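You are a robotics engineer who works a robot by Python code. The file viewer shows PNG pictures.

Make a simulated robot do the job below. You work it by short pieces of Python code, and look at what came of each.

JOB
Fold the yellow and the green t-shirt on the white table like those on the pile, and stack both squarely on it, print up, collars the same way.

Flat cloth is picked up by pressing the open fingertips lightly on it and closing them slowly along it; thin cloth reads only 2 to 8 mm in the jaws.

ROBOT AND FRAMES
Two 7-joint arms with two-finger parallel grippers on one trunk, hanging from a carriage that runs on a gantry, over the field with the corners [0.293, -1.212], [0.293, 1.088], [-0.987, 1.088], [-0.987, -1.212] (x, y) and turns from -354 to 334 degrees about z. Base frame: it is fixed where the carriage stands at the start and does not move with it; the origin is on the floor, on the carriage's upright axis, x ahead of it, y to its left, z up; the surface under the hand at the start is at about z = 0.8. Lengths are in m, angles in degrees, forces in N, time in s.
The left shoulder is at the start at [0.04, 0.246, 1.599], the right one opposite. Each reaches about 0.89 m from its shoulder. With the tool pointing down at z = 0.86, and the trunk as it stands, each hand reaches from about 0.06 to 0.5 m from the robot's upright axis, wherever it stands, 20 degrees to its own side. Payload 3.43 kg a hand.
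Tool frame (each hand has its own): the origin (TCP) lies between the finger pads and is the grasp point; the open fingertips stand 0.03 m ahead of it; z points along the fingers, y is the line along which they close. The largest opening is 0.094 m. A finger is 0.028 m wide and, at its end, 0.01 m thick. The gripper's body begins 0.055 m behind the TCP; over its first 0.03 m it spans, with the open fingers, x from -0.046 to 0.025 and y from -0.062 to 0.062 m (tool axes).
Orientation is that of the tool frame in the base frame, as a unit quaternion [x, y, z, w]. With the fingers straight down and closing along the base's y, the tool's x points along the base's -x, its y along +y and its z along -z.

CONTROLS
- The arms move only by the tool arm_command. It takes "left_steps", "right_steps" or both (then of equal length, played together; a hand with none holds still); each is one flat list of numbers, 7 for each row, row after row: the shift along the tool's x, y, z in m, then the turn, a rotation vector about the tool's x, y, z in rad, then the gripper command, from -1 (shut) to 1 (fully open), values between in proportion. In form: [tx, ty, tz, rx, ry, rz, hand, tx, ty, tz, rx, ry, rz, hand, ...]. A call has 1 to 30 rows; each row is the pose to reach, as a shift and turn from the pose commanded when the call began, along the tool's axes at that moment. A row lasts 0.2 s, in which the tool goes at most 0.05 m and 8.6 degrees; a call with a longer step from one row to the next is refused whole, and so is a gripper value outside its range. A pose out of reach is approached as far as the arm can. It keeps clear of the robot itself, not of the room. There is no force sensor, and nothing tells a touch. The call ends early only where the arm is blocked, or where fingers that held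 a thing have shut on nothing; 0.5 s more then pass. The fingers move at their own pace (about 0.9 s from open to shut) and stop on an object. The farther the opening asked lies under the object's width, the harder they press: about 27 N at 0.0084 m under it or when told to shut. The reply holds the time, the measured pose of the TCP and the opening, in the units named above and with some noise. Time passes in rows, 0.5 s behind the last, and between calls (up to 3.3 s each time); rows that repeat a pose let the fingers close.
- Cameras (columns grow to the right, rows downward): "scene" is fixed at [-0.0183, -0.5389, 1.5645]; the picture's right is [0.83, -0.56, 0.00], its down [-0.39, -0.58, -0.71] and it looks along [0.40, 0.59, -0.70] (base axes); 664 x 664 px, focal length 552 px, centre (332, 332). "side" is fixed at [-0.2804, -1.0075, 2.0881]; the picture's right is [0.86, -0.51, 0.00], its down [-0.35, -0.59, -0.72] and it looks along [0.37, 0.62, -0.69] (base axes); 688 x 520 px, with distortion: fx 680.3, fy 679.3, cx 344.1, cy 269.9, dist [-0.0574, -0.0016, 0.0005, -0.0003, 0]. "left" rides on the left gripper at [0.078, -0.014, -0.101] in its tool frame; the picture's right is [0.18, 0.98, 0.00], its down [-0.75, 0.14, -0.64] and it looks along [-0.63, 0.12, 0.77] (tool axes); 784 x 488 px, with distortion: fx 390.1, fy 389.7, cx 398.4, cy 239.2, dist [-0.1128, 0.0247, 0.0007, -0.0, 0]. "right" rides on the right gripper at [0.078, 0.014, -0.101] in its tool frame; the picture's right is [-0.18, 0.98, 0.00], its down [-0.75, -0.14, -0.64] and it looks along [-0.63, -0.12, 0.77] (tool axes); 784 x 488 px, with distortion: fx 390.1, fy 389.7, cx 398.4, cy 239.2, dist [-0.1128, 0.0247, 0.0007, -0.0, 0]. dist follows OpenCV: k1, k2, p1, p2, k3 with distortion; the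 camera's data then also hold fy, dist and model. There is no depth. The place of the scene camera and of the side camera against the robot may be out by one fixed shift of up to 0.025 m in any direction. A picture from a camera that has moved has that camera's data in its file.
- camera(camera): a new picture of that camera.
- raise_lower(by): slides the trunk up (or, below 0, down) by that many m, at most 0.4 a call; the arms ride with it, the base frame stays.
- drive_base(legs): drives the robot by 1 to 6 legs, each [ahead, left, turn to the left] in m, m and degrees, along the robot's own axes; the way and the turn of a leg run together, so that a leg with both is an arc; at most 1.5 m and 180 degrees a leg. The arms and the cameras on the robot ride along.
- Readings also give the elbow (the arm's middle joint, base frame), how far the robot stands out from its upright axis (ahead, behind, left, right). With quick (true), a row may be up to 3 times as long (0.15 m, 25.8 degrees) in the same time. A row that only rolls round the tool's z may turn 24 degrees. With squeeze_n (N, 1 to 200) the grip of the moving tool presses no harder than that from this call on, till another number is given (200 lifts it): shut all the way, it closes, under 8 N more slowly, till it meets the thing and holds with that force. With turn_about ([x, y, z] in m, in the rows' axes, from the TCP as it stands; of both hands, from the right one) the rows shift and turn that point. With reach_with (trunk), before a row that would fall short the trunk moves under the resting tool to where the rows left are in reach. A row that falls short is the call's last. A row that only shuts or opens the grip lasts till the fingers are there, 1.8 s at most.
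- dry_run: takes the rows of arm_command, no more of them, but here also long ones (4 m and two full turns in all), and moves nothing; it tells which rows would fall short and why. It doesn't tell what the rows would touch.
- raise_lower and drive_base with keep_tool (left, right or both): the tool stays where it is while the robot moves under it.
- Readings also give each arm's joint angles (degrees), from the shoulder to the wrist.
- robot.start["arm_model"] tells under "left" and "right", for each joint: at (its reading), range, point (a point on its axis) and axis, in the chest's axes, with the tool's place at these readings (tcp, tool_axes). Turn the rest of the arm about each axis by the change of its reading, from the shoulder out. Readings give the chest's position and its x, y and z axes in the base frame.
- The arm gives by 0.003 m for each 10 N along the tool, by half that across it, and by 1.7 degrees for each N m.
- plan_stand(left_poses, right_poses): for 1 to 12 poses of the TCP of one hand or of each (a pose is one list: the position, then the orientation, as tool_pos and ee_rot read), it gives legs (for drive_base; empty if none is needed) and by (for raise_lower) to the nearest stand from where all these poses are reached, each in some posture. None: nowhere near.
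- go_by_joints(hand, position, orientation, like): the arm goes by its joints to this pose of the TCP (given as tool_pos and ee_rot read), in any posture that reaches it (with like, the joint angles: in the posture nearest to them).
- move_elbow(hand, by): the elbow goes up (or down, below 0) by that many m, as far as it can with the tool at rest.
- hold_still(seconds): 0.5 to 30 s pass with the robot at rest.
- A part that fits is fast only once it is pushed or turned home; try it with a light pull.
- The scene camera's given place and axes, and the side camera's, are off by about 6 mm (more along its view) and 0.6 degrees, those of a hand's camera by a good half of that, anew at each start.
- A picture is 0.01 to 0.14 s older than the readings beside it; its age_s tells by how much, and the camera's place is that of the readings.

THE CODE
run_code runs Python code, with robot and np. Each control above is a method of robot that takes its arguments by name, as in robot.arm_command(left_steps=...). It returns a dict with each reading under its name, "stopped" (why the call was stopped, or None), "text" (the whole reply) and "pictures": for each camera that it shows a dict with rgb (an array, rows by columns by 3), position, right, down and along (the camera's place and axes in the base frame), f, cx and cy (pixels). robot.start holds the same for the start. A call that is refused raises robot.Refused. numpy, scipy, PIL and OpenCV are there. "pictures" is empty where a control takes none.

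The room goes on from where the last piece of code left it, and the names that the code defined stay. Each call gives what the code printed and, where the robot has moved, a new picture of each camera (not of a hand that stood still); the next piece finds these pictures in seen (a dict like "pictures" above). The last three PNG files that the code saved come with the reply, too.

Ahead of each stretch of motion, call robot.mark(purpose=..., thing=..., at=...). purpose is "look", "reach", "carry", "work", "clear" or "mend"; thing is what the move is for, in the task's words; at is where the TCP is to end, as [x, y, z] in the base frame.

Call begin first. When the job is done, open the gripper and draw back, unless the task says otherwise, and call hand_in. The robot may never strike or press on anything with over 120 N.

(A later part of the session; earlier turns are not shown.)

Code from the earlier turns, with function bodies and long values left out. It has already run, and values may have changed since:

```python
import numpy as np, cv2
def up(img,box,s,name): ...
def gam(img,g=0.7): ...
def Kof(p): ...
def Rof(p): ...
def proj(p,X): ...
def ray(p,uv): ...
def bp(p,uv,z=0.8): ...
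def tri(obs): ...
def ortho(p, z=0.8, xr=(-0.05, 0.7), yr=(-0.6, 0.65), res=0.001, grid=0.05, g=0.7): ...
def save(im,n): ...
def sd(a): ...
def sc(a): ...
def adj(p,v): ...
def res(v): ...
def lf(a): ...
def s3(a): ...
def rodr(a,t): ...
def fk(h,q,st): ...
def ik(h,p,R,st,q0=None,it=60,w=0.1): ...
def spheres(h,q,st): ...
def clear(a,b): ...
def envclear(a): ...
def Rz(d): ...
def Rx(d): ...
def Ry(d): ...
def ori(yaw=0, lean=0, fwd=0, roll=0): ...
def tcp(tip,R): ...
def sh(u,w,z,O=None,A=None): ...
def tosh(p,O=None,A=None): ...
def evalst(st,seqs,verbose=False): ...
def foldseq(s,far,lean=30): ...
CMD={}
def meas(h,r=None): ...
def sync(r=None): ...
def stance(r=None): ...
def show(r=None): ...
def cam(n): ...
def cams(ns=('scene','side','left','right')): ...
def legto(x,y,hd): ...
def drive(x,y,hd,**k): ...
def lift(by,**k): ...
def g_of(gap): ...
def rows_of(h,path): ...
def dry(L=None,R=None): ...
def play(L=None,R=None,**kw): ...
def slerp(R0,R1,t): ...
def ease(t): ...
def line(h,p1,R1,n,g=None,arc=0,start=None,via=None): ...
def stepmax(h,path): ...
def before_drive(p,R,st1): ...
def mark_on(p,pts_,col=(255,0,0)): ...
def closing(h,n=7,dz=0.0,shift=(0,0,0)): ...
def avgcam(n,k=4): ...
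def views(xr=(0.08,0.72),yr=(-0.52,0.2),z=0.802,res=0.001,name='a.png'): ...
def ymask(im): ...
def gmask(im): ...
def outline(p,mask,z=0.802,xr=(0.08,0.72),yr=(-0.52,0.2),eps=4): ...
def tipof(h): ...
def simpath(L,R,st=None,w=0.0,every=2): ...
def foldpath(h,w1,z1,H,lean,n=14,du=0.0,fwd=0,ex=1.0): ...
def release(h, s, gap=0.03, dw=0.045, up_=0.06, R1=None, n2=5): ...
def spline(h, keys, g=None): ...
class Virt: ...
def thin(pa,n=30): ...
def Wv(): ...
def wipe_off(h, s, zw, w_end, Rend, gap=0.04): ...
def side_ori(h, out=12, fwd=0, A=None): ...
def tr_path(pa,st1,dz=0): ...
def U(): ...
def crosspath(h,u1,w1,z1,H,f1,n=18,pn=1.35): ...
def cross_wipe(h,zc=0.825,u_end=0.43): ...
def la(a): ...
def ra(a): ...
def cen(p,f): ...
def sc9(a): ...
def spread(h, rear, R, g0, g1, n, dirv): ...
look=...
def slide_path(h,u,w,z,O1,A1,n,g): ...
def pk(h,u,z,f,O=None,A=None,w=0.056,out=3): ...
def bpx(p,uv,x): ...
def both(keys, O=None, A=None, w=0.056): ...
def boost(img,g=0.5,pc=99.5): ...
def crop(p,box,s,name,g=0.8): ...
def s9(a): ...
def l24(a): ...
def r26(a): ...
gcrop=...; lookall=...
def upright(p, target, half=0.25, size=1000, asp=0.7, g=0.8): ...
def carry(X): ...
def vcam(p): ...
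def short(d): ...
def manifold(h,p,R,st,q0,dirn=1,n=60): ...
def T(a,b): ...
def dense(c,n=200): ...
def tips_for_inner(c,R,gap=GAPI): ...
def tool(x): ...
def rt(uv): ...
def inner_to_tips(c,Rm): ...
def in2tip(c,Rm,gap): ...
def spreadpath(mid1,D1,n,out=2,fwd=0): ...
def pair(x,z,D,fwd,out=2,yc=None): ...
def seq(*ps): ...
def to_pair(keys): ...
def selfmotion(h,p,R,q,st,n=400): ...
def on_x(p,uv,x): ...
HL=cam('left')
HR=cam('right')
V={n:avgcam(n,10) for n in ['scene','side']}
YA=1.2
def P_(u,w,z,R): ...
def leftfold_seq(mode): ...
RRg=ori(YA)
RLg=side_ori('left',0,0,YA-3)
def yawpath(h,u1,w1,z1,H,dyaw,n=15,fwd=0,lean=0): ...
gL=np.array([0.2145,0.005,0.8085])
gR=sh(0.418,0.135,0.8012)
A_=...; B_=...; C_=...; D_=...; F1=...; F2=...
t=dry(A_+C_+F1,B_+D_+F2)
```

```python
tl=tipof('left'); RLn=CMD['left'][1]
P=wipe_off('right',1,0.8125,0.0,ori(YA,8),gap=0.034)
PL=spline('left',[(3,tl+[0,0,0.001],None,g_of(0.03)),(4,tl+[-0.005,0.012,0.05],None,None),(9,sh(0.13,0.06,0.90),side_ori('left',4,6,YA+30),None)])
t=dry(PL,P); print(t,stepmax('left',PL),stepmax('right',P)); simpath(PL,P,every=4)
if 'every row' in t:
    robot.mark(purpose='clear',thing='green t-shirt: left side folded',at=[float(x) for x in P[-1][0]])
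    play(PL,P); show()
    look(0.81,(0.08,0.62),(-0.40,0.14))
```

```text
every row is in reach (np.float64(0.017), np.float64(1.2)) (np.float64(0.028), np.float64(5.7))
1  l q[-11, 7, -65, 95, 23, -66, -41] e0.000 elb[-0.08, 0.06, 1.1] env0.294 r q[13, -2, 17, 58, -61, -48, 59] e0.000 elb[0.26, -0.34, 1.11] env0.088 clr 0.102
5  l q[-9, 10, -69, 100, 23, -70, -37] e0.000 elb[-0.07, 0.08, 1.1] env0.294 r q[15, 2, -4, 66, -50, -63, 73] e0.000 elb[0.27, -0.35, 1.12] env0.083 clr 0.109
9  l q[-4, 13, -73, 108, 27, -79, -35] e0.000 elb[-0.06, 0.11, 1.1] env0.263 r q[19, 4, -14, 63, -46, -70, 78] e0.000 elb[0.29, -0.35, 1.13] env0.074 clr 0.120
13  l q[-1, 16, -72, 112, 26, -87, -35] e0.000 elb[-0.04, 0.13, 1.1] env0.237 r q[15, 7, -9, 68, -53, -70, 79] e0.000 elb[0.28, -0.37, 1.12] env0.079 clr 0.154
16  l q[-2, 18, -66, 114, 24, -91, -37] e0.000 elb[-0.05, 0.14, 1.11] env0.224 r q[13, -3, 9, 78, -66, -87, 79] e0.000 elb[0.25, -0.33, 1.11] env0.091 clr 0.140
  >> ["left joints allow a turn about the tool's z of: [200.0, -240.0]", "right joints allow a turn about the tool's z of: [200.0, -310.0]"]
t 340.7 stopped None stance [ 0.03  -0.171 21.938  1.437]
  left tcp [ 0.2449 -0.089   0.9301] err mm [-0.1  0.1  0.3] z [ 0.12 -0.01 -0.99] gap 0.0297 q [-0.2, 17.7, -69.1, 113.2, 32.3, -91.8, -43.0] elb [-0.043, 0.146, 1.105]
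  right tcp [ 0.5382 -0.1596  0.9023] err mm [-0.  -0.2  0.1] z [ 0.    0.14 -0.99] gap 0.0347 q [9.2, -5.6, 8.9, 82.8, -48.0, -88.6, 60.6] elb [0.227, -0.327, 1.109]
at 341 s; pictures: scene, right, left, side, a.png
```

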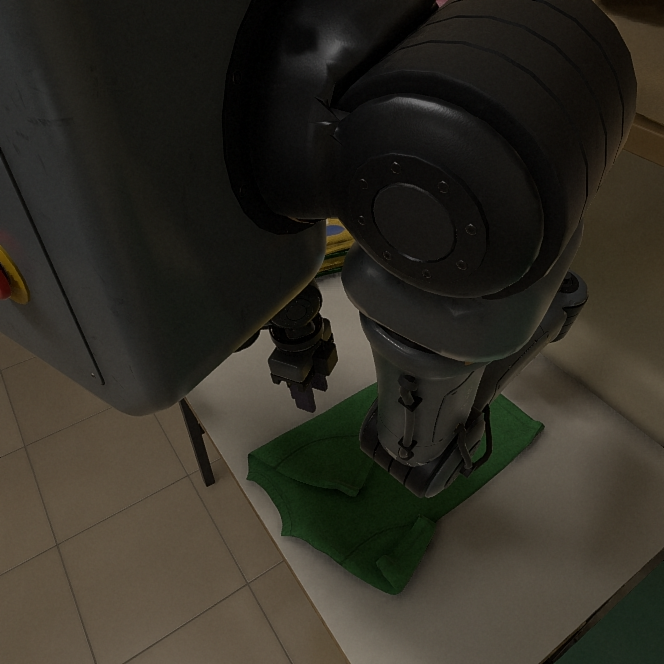

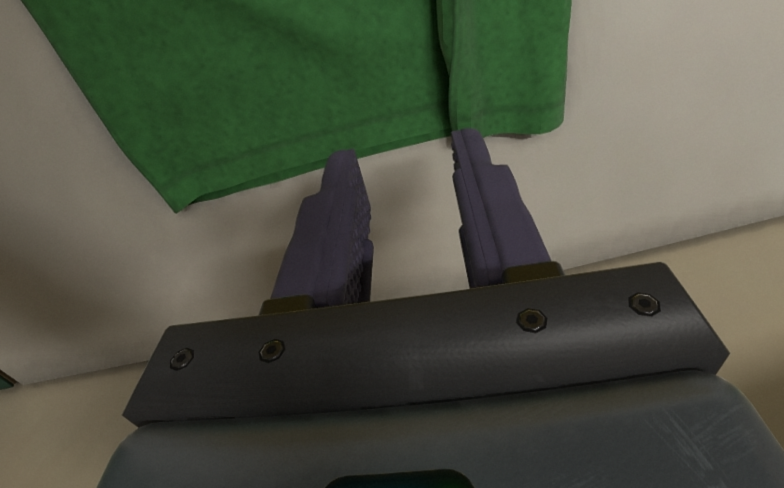

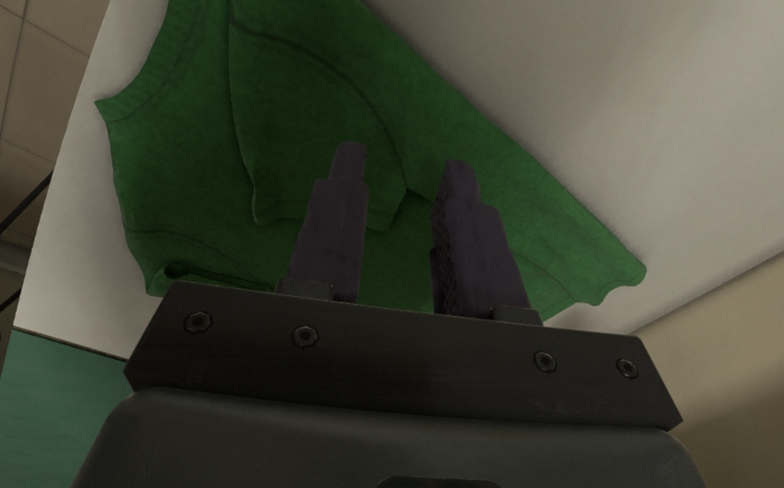

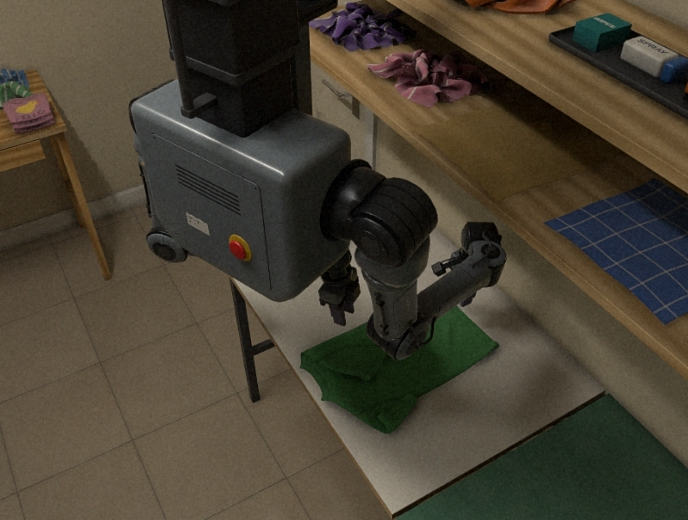

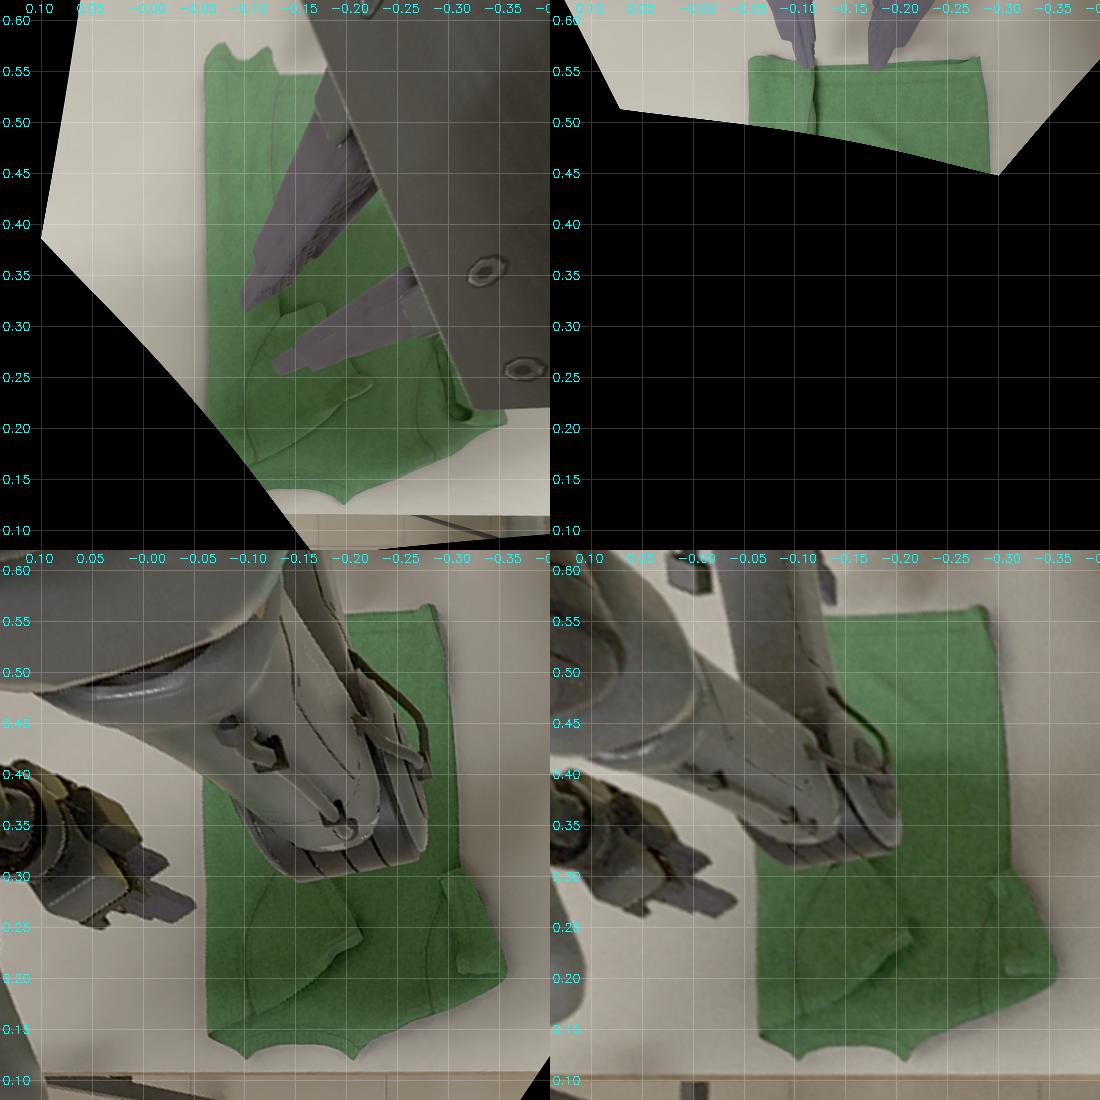

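```python
stB=np.array([0.03,-0.137,-19.6])
RLg=ori(YA); RRg=side_ori('right',0,0,YA+3)
tgL=P_(0.42,-0.126,0.865,RLg); tgR=P_(0.095,-0.165,0.865,RRg)
bl=before_drive(*tgL,stB); br=before_drive(*tgR,stB); print(bl[0],br[0])
PL=line('left',bl[0],bl[1],20,g_of(0.032),arc=0.01,via=(0.30,0.08,0.93)); P=line('right',br[0],br[1],20,g_of(0.034),arc=0.01,via=(0.42,-0.24,0.9))
print(stepmax('left',PL),stepmax('right',P),dry(PL,P)); simpath(PL,P,every=3)
```

```text
[0.50159957 0.07003859 0.895     ] [ 0.28936403 -0.17916429  0.895     ]
(np.float64(0.02), np.float64(6.5)) (np.float64(0.016), np.float64(8.6)) every row is in reach
1  l q[-1, 18, -67, 114, 32, -92, -42] e0.000 elb[-0.05, 0.15, 1.11] env0.221 r q[8, -6, 10, 84, -50, -90, 57] e0.000 elb[0.22, -0.33, 1.11] env0.103 clr 0.138
4  l q[-3, 18, -60, 114, 34, -93, -39] e0.000 elb[-0.05, 0.14, 1.11] env0.210 r q[4, -9, 13, 90, -53, -93, 41] e0.000 elb[0.19, -0.32, 1.1] env0.109 clr 0.159
7  l q[-3, 14, -51, 111, 36, -95, -33] e0.000 elb[-0.05, 0.13, 1.1] env0.196 r q[-3, -12, 13, 98, -50, -96, 14] e0.000 elb[0.15, -0.32, 1.1] env0.111 clr 0.139
10  l q[0, 9, -43, 104, 38, -96, -25] e0.000 elb[-0.01, 0.11, 1.1] env0.188 r q[-11, -11, 8, 106, -44, -97, -13] e0.000 elb[0.1, -0.34, 1.1] env0.111 clr 0.114
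13  l q[6, 2, -36, 92, 39, -95, -14] e0.000 elb[0.04, 0.09, 1.1] env0.196 r q[-19, -6, -1, 111, -39, -95, -34] e0.000 elb[0.07, -0.38, 1.11] env0.111 clr 0.139
16  l q[14, -6, -29, 77, 39, -91, -3] e0.000 elb[0.09, 0.07, 1.12] env0.191 r q[-22, 1, -11, 113, -38, -92, -45] e0.000 elb[0.07, -0.42, 1.11] env0.111 clr 0.131
19  l q[22, -12, -23, 62, 35, -86, 9] e0.000 elb[0.14, 0.05, 1.14] env0.140 r q[-22, 8, -20, 114, -37, -91, -51] e0.000 elb[0.08, -0.45, 1.11] env0.111 clr 0.126
20  l q[24, -14, -21, 58, 33, -84, 13] e0.000 elb[0.16, 0.05, 1.15] env0.127 r q[-22, 9, -22, 114, -37, -90, -53] e0.000 elb[0.08, -0.46, 1.11] env0.111 clr 0.126
at 341 s; pictures: scene, side
```

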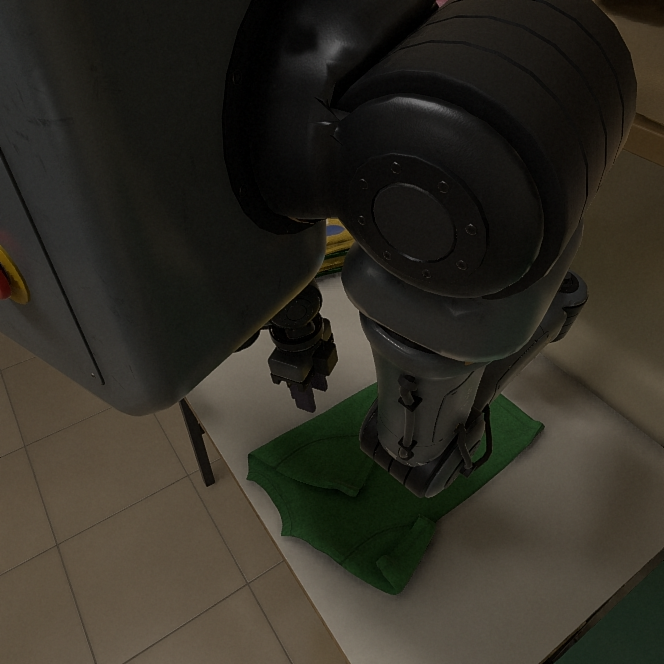

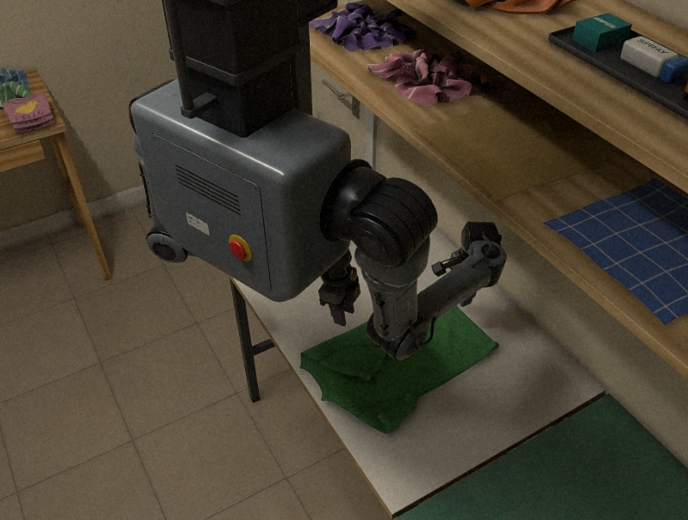

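```python
PL=line('left',bl[0],bl[1],21,g_of(0.032),arc=0.01,via=(0.30,0.08,0.93)); P=line('right',br[0],br[1],21,g_of(0.034),arc=0.01,via=(0.42,-0.24,0.9))
robot.mark(purpose='reach',thing='green t-shirt: right cuff and hem corner',at=[float(v) for v in tgL[0]])
ok=play(PL,P)
if ok:
    r=drive(*stB); print(r['stopped'])
show(); lookall()
save(np.hstack([ortho(HL,0.803,(0.42,0.64),(-0.36,-0.18),0.0003,0.02,0.5),ortho(HR,0.808,(0.14,0.36),(-0.40,-0.22),0.0003,0.02,0.5)]),'a.png')
gcrop(HR,'b.png',(220,0,620,300),1000,0.55)
```

```text
>> ["left joints allow a turn about the tool's z of: [360.0, -10.0]", "right joints allow a turn about the tool's z of: [300.0, -150.0]"]
None
t 350.8 stopped None stance [  0.03   -0.138 -19.529   1.437]
  left tcp [ 0.5433 -0.2692  0.8947] err mm [0. 0. 0.] z [ 0.  0. -1.] gap 0.0325 q [22.8, -9.1, -20.8, 61.5, 2.4, -86.0, 40.9] elb [0.275, -0.032, 1.142]
  right tcp [ 0.2184 -0.3154  0.8954] err mm [0. 0. 0.] z [-0.  0. -1.] gap 0.0347 q [-22.1, 9.3, -22.4, 114.2, -36.9, -90.4, -52.6] elb [-0.123, -0.39, 1.115]
b.png box [220, 0, 620, 300] scale 2.5
at 351 s; pictures: scene, right, left, side, a.png, b.png
```

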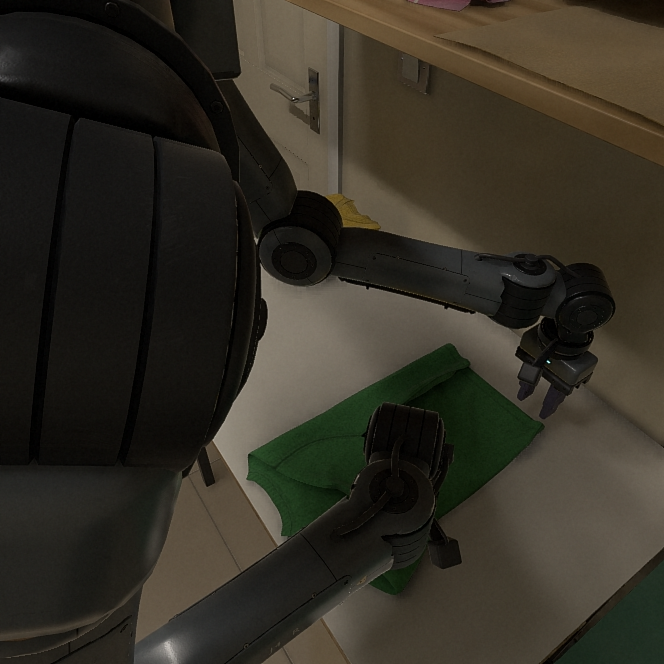

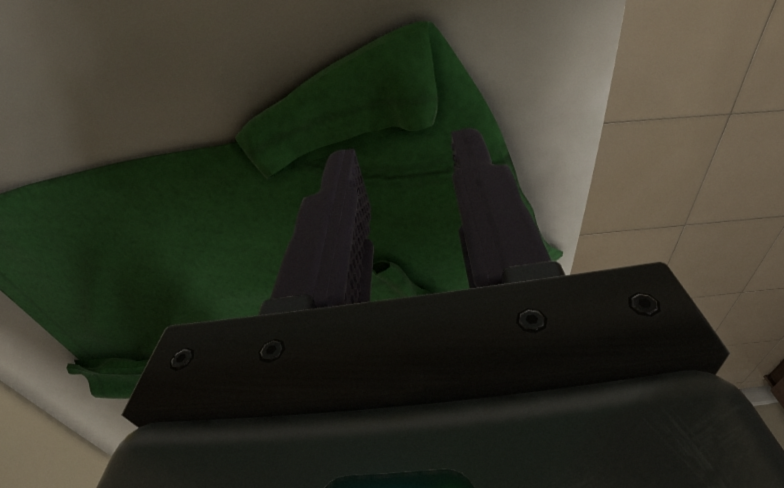

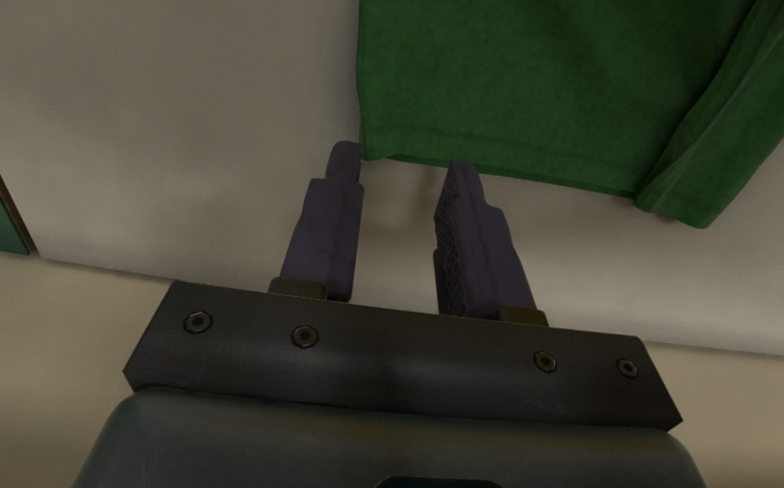

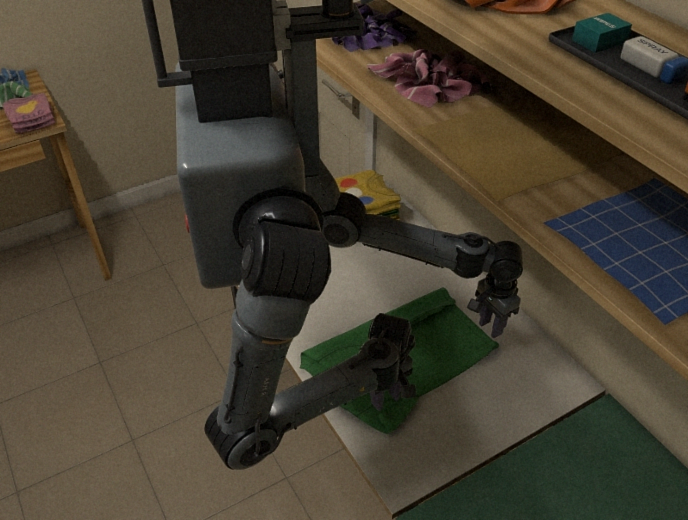

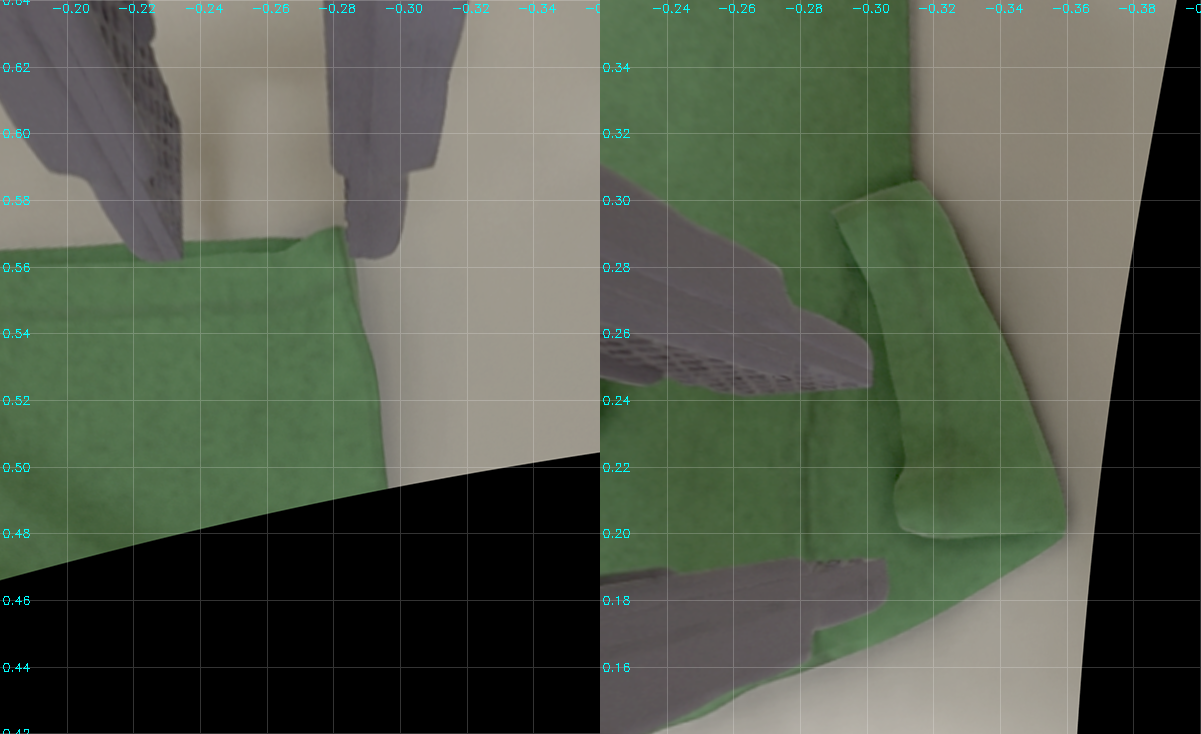

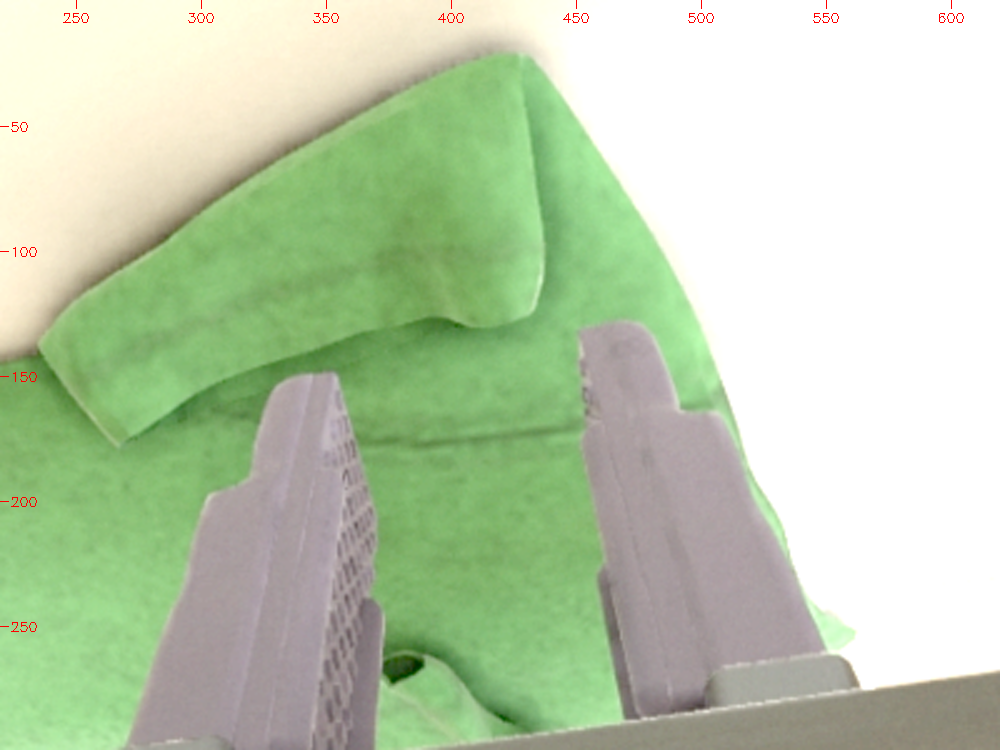

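```python
gR=np.array([0.2135,-0.322,0.8075]); gL=sh(0.424,-0.129,0.8012)
with Virt() as v:
    A_=spline('left',[(3,gL+[0,0,0.018],RLg,None),(3,gL,RLg,None)]); B_=spline('right',[(3,gR+[0,0,0.02],RRg,g_of(0.038)),(3,gR,RRg,None)])
    v.add(A_,B_)
    C_=closing('left',7,shift=0.0125*Rz(YA)[:,1]); D_=closing('right',7,shift=(-0.002,0,0))
    v.add(C_,D_)
    F2=yawpath('right',0.108,0.046,0.824,0.07,-35,fwd=13,lean=10); F1=foldpath('left',-0.0635,0.817,0.022,-42,15,ex=0.9)
t=dry(A_+C_+F1,B_+D_+F2); print(t,stepmax('left',A_+C_+F1),stepmax('right',B_+D_+F2))
if 'every row' in t:
    robot.mark(purpose='reach',thing='green t-shirt: right cuff and hem corner',at=[float(x) for x in A_[-1][0]])
    play(A_+C_,B_+D_); show(); lookall()
    save(np.hstack([crop(HL,(250,20,570,300),2.5,None,0.55),crop(HR,(250,20,570,300),2.5,None,0.55)]),'a.png')
```

```text
every row is in reach (np.float64(0.019), np.float64(3.5)) (np.float64(0.026), np.float64(3.2))
  >> ["left joints allow a turn about the tool's z of: [350.0, -30.0]", "right joints allow a turn about the tool's z of: [210.0, -240.0]"]
t 353.9 stopped None stance [  0.03   -0.138 -19.549   1.437]
  left tcp [ 0.547  -0.2612  0.833 ] err mm [ 0.7 -1.6  1.8] z [-0. -0. -1.] gap 0.0046 q [25.9, -10.0, -18.4, 46.6, 1.5, -74.2, 40.0] elb [0.289, -0.041, 1.151]
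  right tcp [ 0.2113 -0.3223  0.8379] err mm [-0.2 -0.3  0.4] z [ 0. -0. -1.] gap 0.0024 q [-16.9, 17.6, -30.7, 104.8, -32.5, -79.5, -47.0] elb [-0.1089, -0.442, 1.116]
at 354 s; pictures: scene, right, left, side, a.png
```

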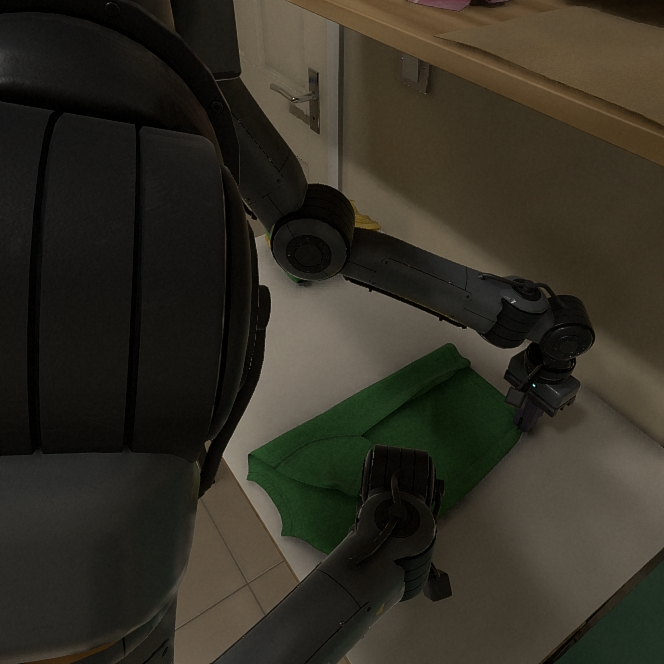

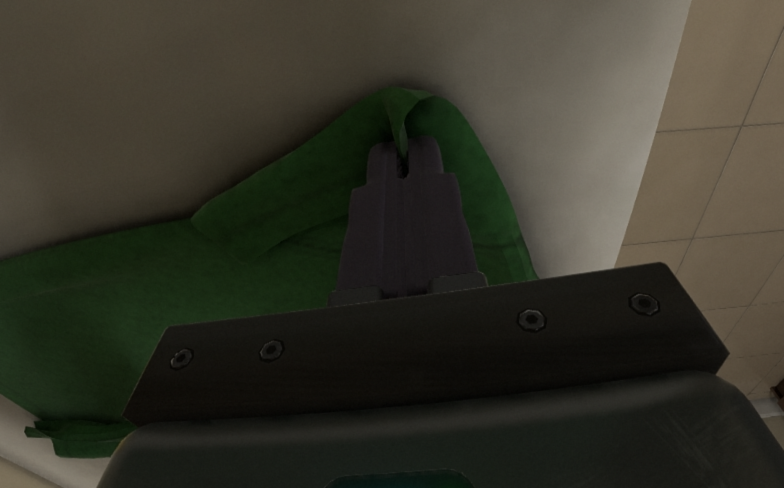

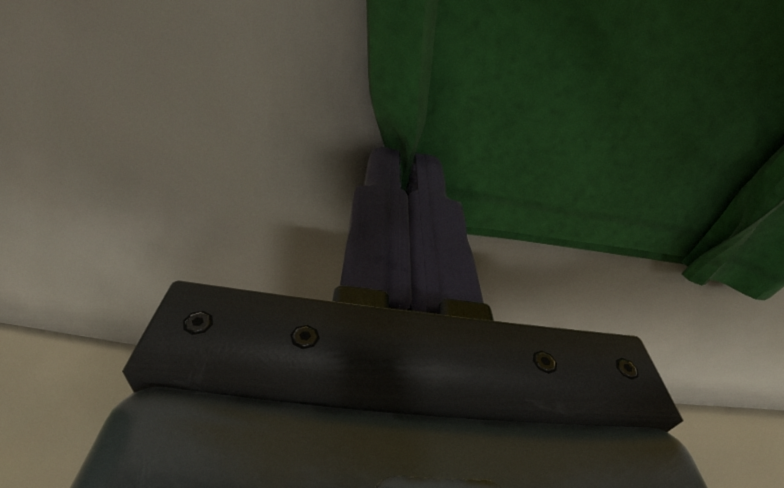

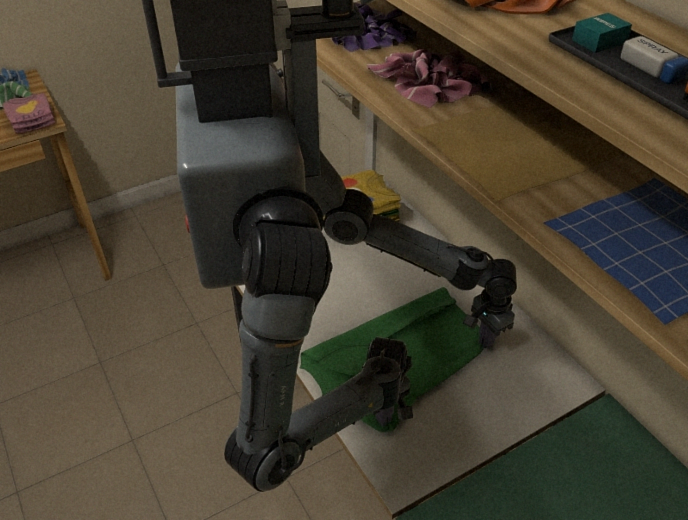

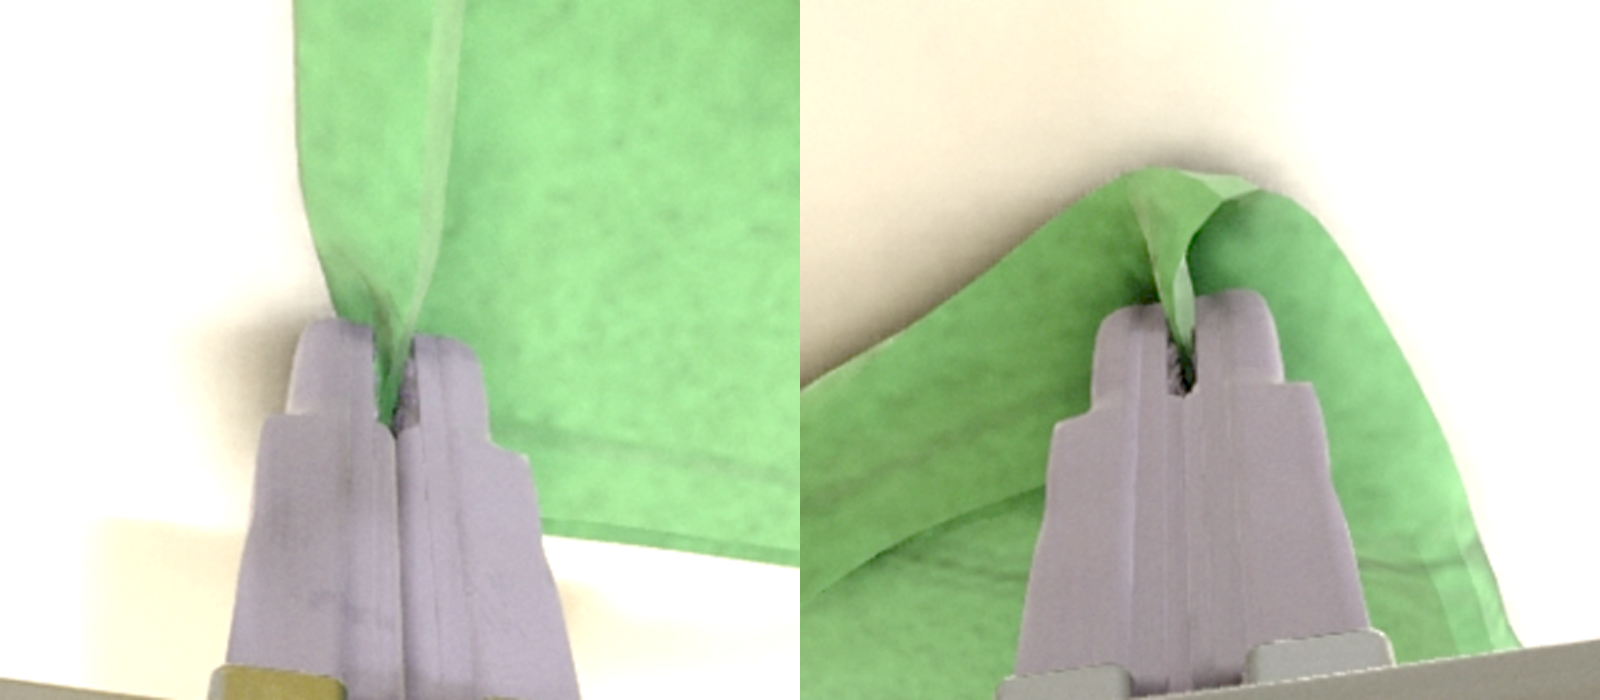

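```python
robot.mark(purpose='work',thing='green t-shirt: fold its right side in',at=[float(x) for x in F2[-1][0]])
play(F1,F2); show()
look(0.81,(0.08,0.62),(-0.40,0.14))
gcrop(V['scene'],'b.png',(225,320,565,610),1000,0.7)
```

```text
>> ["left joints allow a turn about the tool's z of: [340.0, -30.0]", "right joints allow a turn about the tool's z of: [130.0, -290.0]"]
t 358.1 stopped None stance [  0.03   -0.138 -19.549   1.438]
  left tcp [ 0.5442 -0.1871  0.8397] err mm [-0.6 -0.6  0.4] z [ 0.01 -0.67 -0.75] gap 0.0028 q [14.8, -5.7, 23.7, 56.2, -58.5, -53.1, 51.1] elb [0.251, 0.023, 1.118]
  right tcp [ 0.2201 -0.1096  0.852 ] err mm [-0.4 -0.5 -0.8] z [ 0.22  0.18 -0.96] gap 0.0024 q [2.5, 14.7, -77.8, 97.9, 0.5, -68.6, -1.3] elb [-0.013, -0.443, 1.103]
b.png box [225, 320, 565, 610] scale 2.941
at 358 s; pictures: scene, right, left, side, a.png, b.png
```

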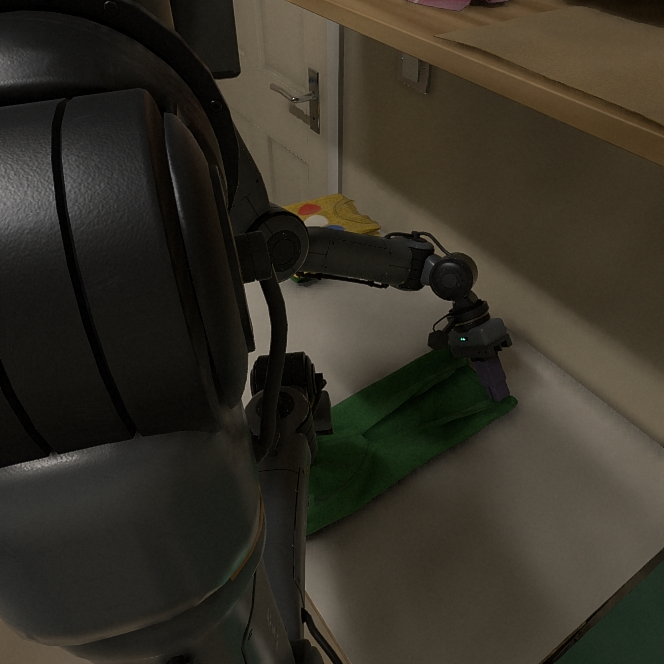

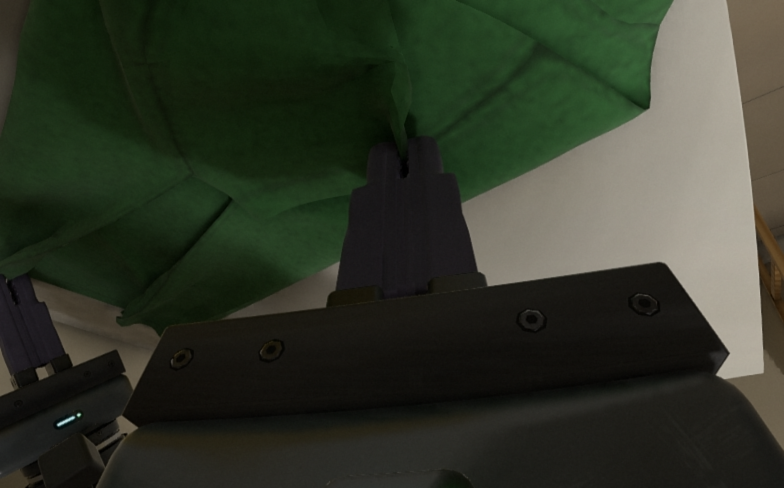

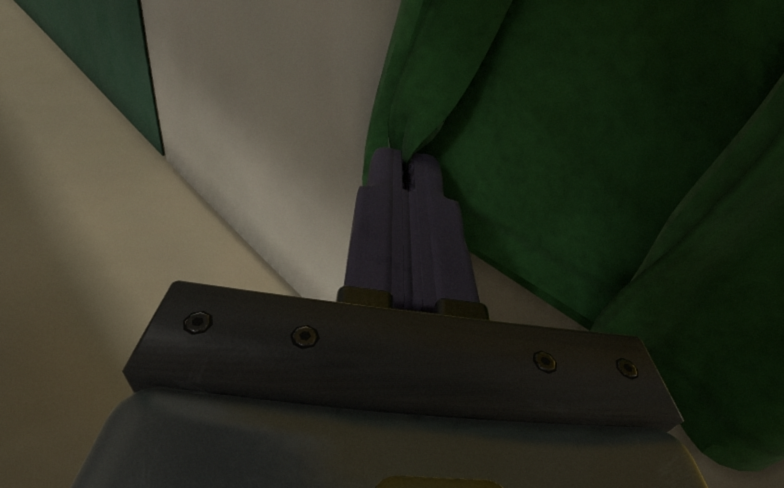

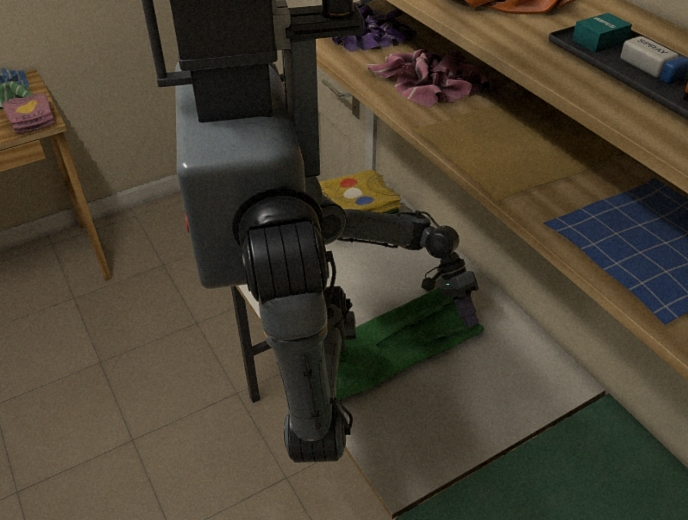

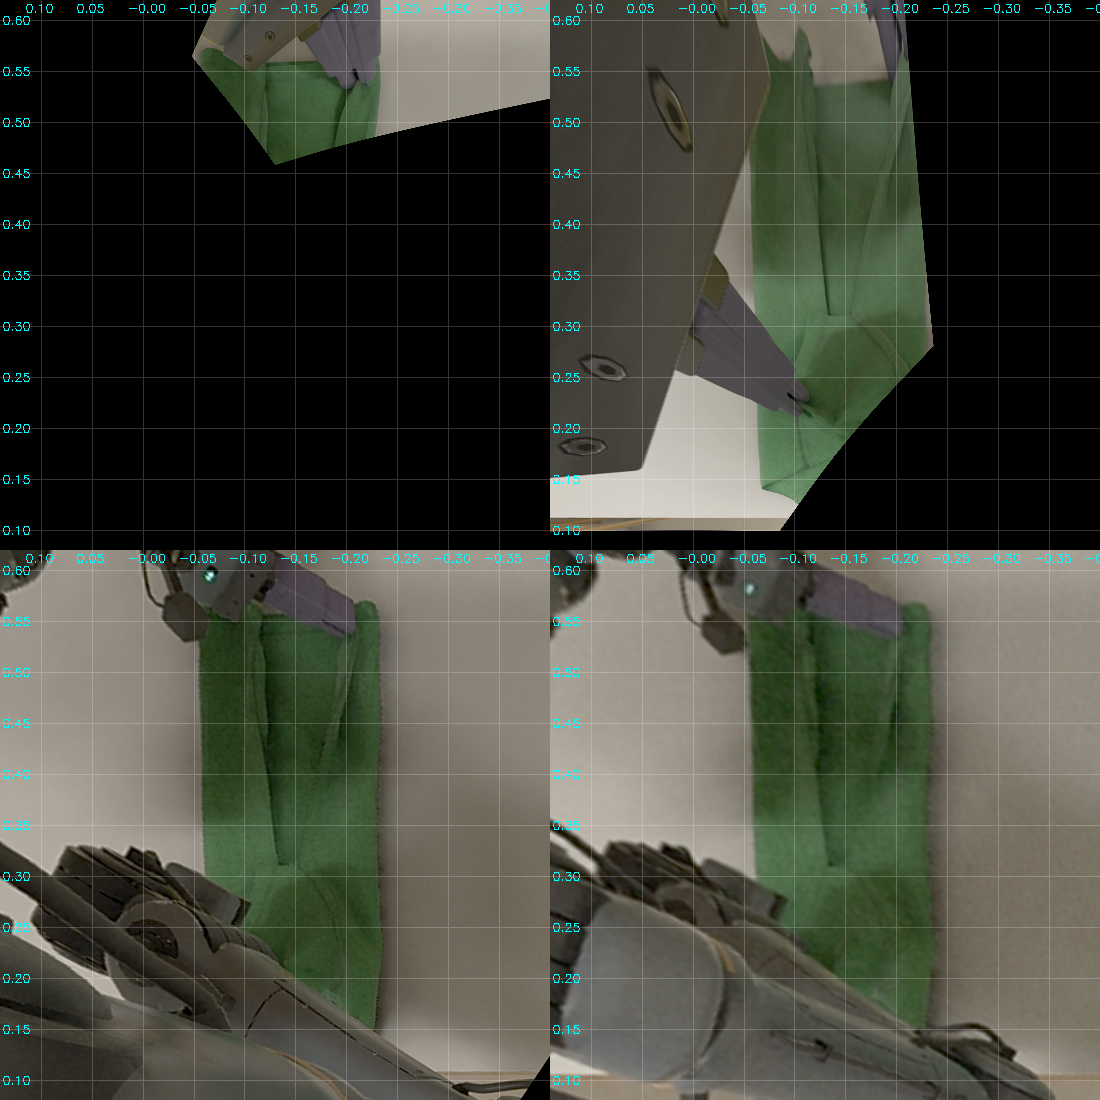

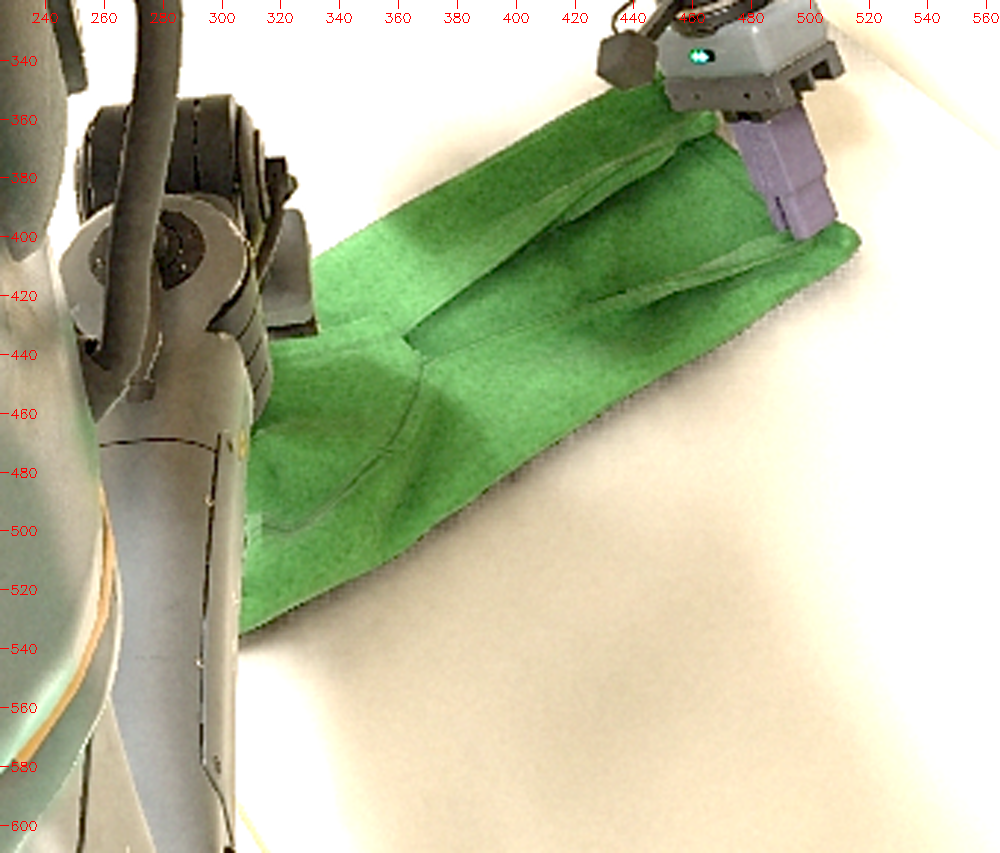

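```python
tr=tipof('right')
PL=wipe_off('left',-1,0.8125,-0.004,ori(YA,-8),gap=0.034)
P=spline('right',[(3,tr+[0,0,0.001],None,g_of(0.03)),(4,tr+[-0.005,-0.012,0.05],None,None),(9,sh(0.06,-0.09,0.89),side_ori('right',2,4,YA-20),None)])
t=dry(PL,P); print(t,stepmax('left',PL),stepmax('right',P)); simpath(PL,P,every=4)
if 'every row' in t:
    robot.mark(purpose='clear',thing='green t-shirt: right side folded',at=[float(x) for x in PL[-1][0]])
    play(PL,P); show()
    look(0.81,(0.08,0.62),(-0.40,0.14))
```

```text
every row is in reach (np.float64(0.028), np.float64(5.7)) (np.float64(0.021), np.float64(1.9))
1  l q[15, -4, 21, 56, -60, -51, 54] e0.000 elb[0.25, 0.03, 1.12] env0.095 r q[2, 15, -77, 98, 0, -69, -1] e0.000 elb[-0.01, -0.44, 1.1] env0.285 clr 0.097
5  l q[16, 0, -3, 65, -48, -64, 70] e0.000 elb[0.26, 0.04, 1.12] env0.090 r q[2, 16, -77, 103, 0, -72, -2] e0.000 elb[-0.02, -0.45, 1.1] env0.285 clr 0.108
9  l q[19, 3, -13, 62, -44, -70, 76] e0.000 elb[0.29, 0.04, 1.13] env0.081 r q[-1, 18, -72, 110, -5, -80, -4] e0.000 elb[-0.04, -0.45, 1.11] env0.268 clr 0.127
13  l q[16, 6, -9, 66, -51, -70, 78] e0.000 elb[0.28, 0.07, 1.12] env0.086 r q[-7, 21, -62, 116, -11, -86, -11] e0.000 elb[-0.07, -0.46, 1.11] env0.260 clr 0.180
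16  l q[14, -2, 8, 77, -65, -86, 79] e0.000 elb[0.25, 0.04, 1.12] env0.096 r q[-15, 24, -52, 121, -14, -89, -20] e0.000 elb[-0.11, -0.47, 1.12] env0.263 clr 0.183
  >> ["left joints allow a turn about the tool's z of: [310.0, -200.0]", "right joints allow a turn about the tool's z of: [250.0, -190.0]"]
t 361.7 stopped None stance [  0.03   -0.138 -19.547   1.437]
  left tcp [ 0.5433 -0.1307  0.9016] err mm [-0.4  0.2 -0.6] z [ 0.   -0.14 -0.99] gap 0.0339 q [9.6, -5.8, 8.1, 82.0, -42.3, -88.5, 55.7] elb [0.222, 0.024, 1.11]
  right tcp [ 0.1787 -0.2411  0.9197] err mm [-0.9 -0.1 -0.2] z [ 0.07  0.01 -1.  ] gap 0.0297 q [-14.9, 24.4, -52.5, 120.9, -12.9, -88.8, -21.6] elb [-0.114, -0.473, 1.125]
at 362 s; pictures: scene, right, left, side, a.png
```

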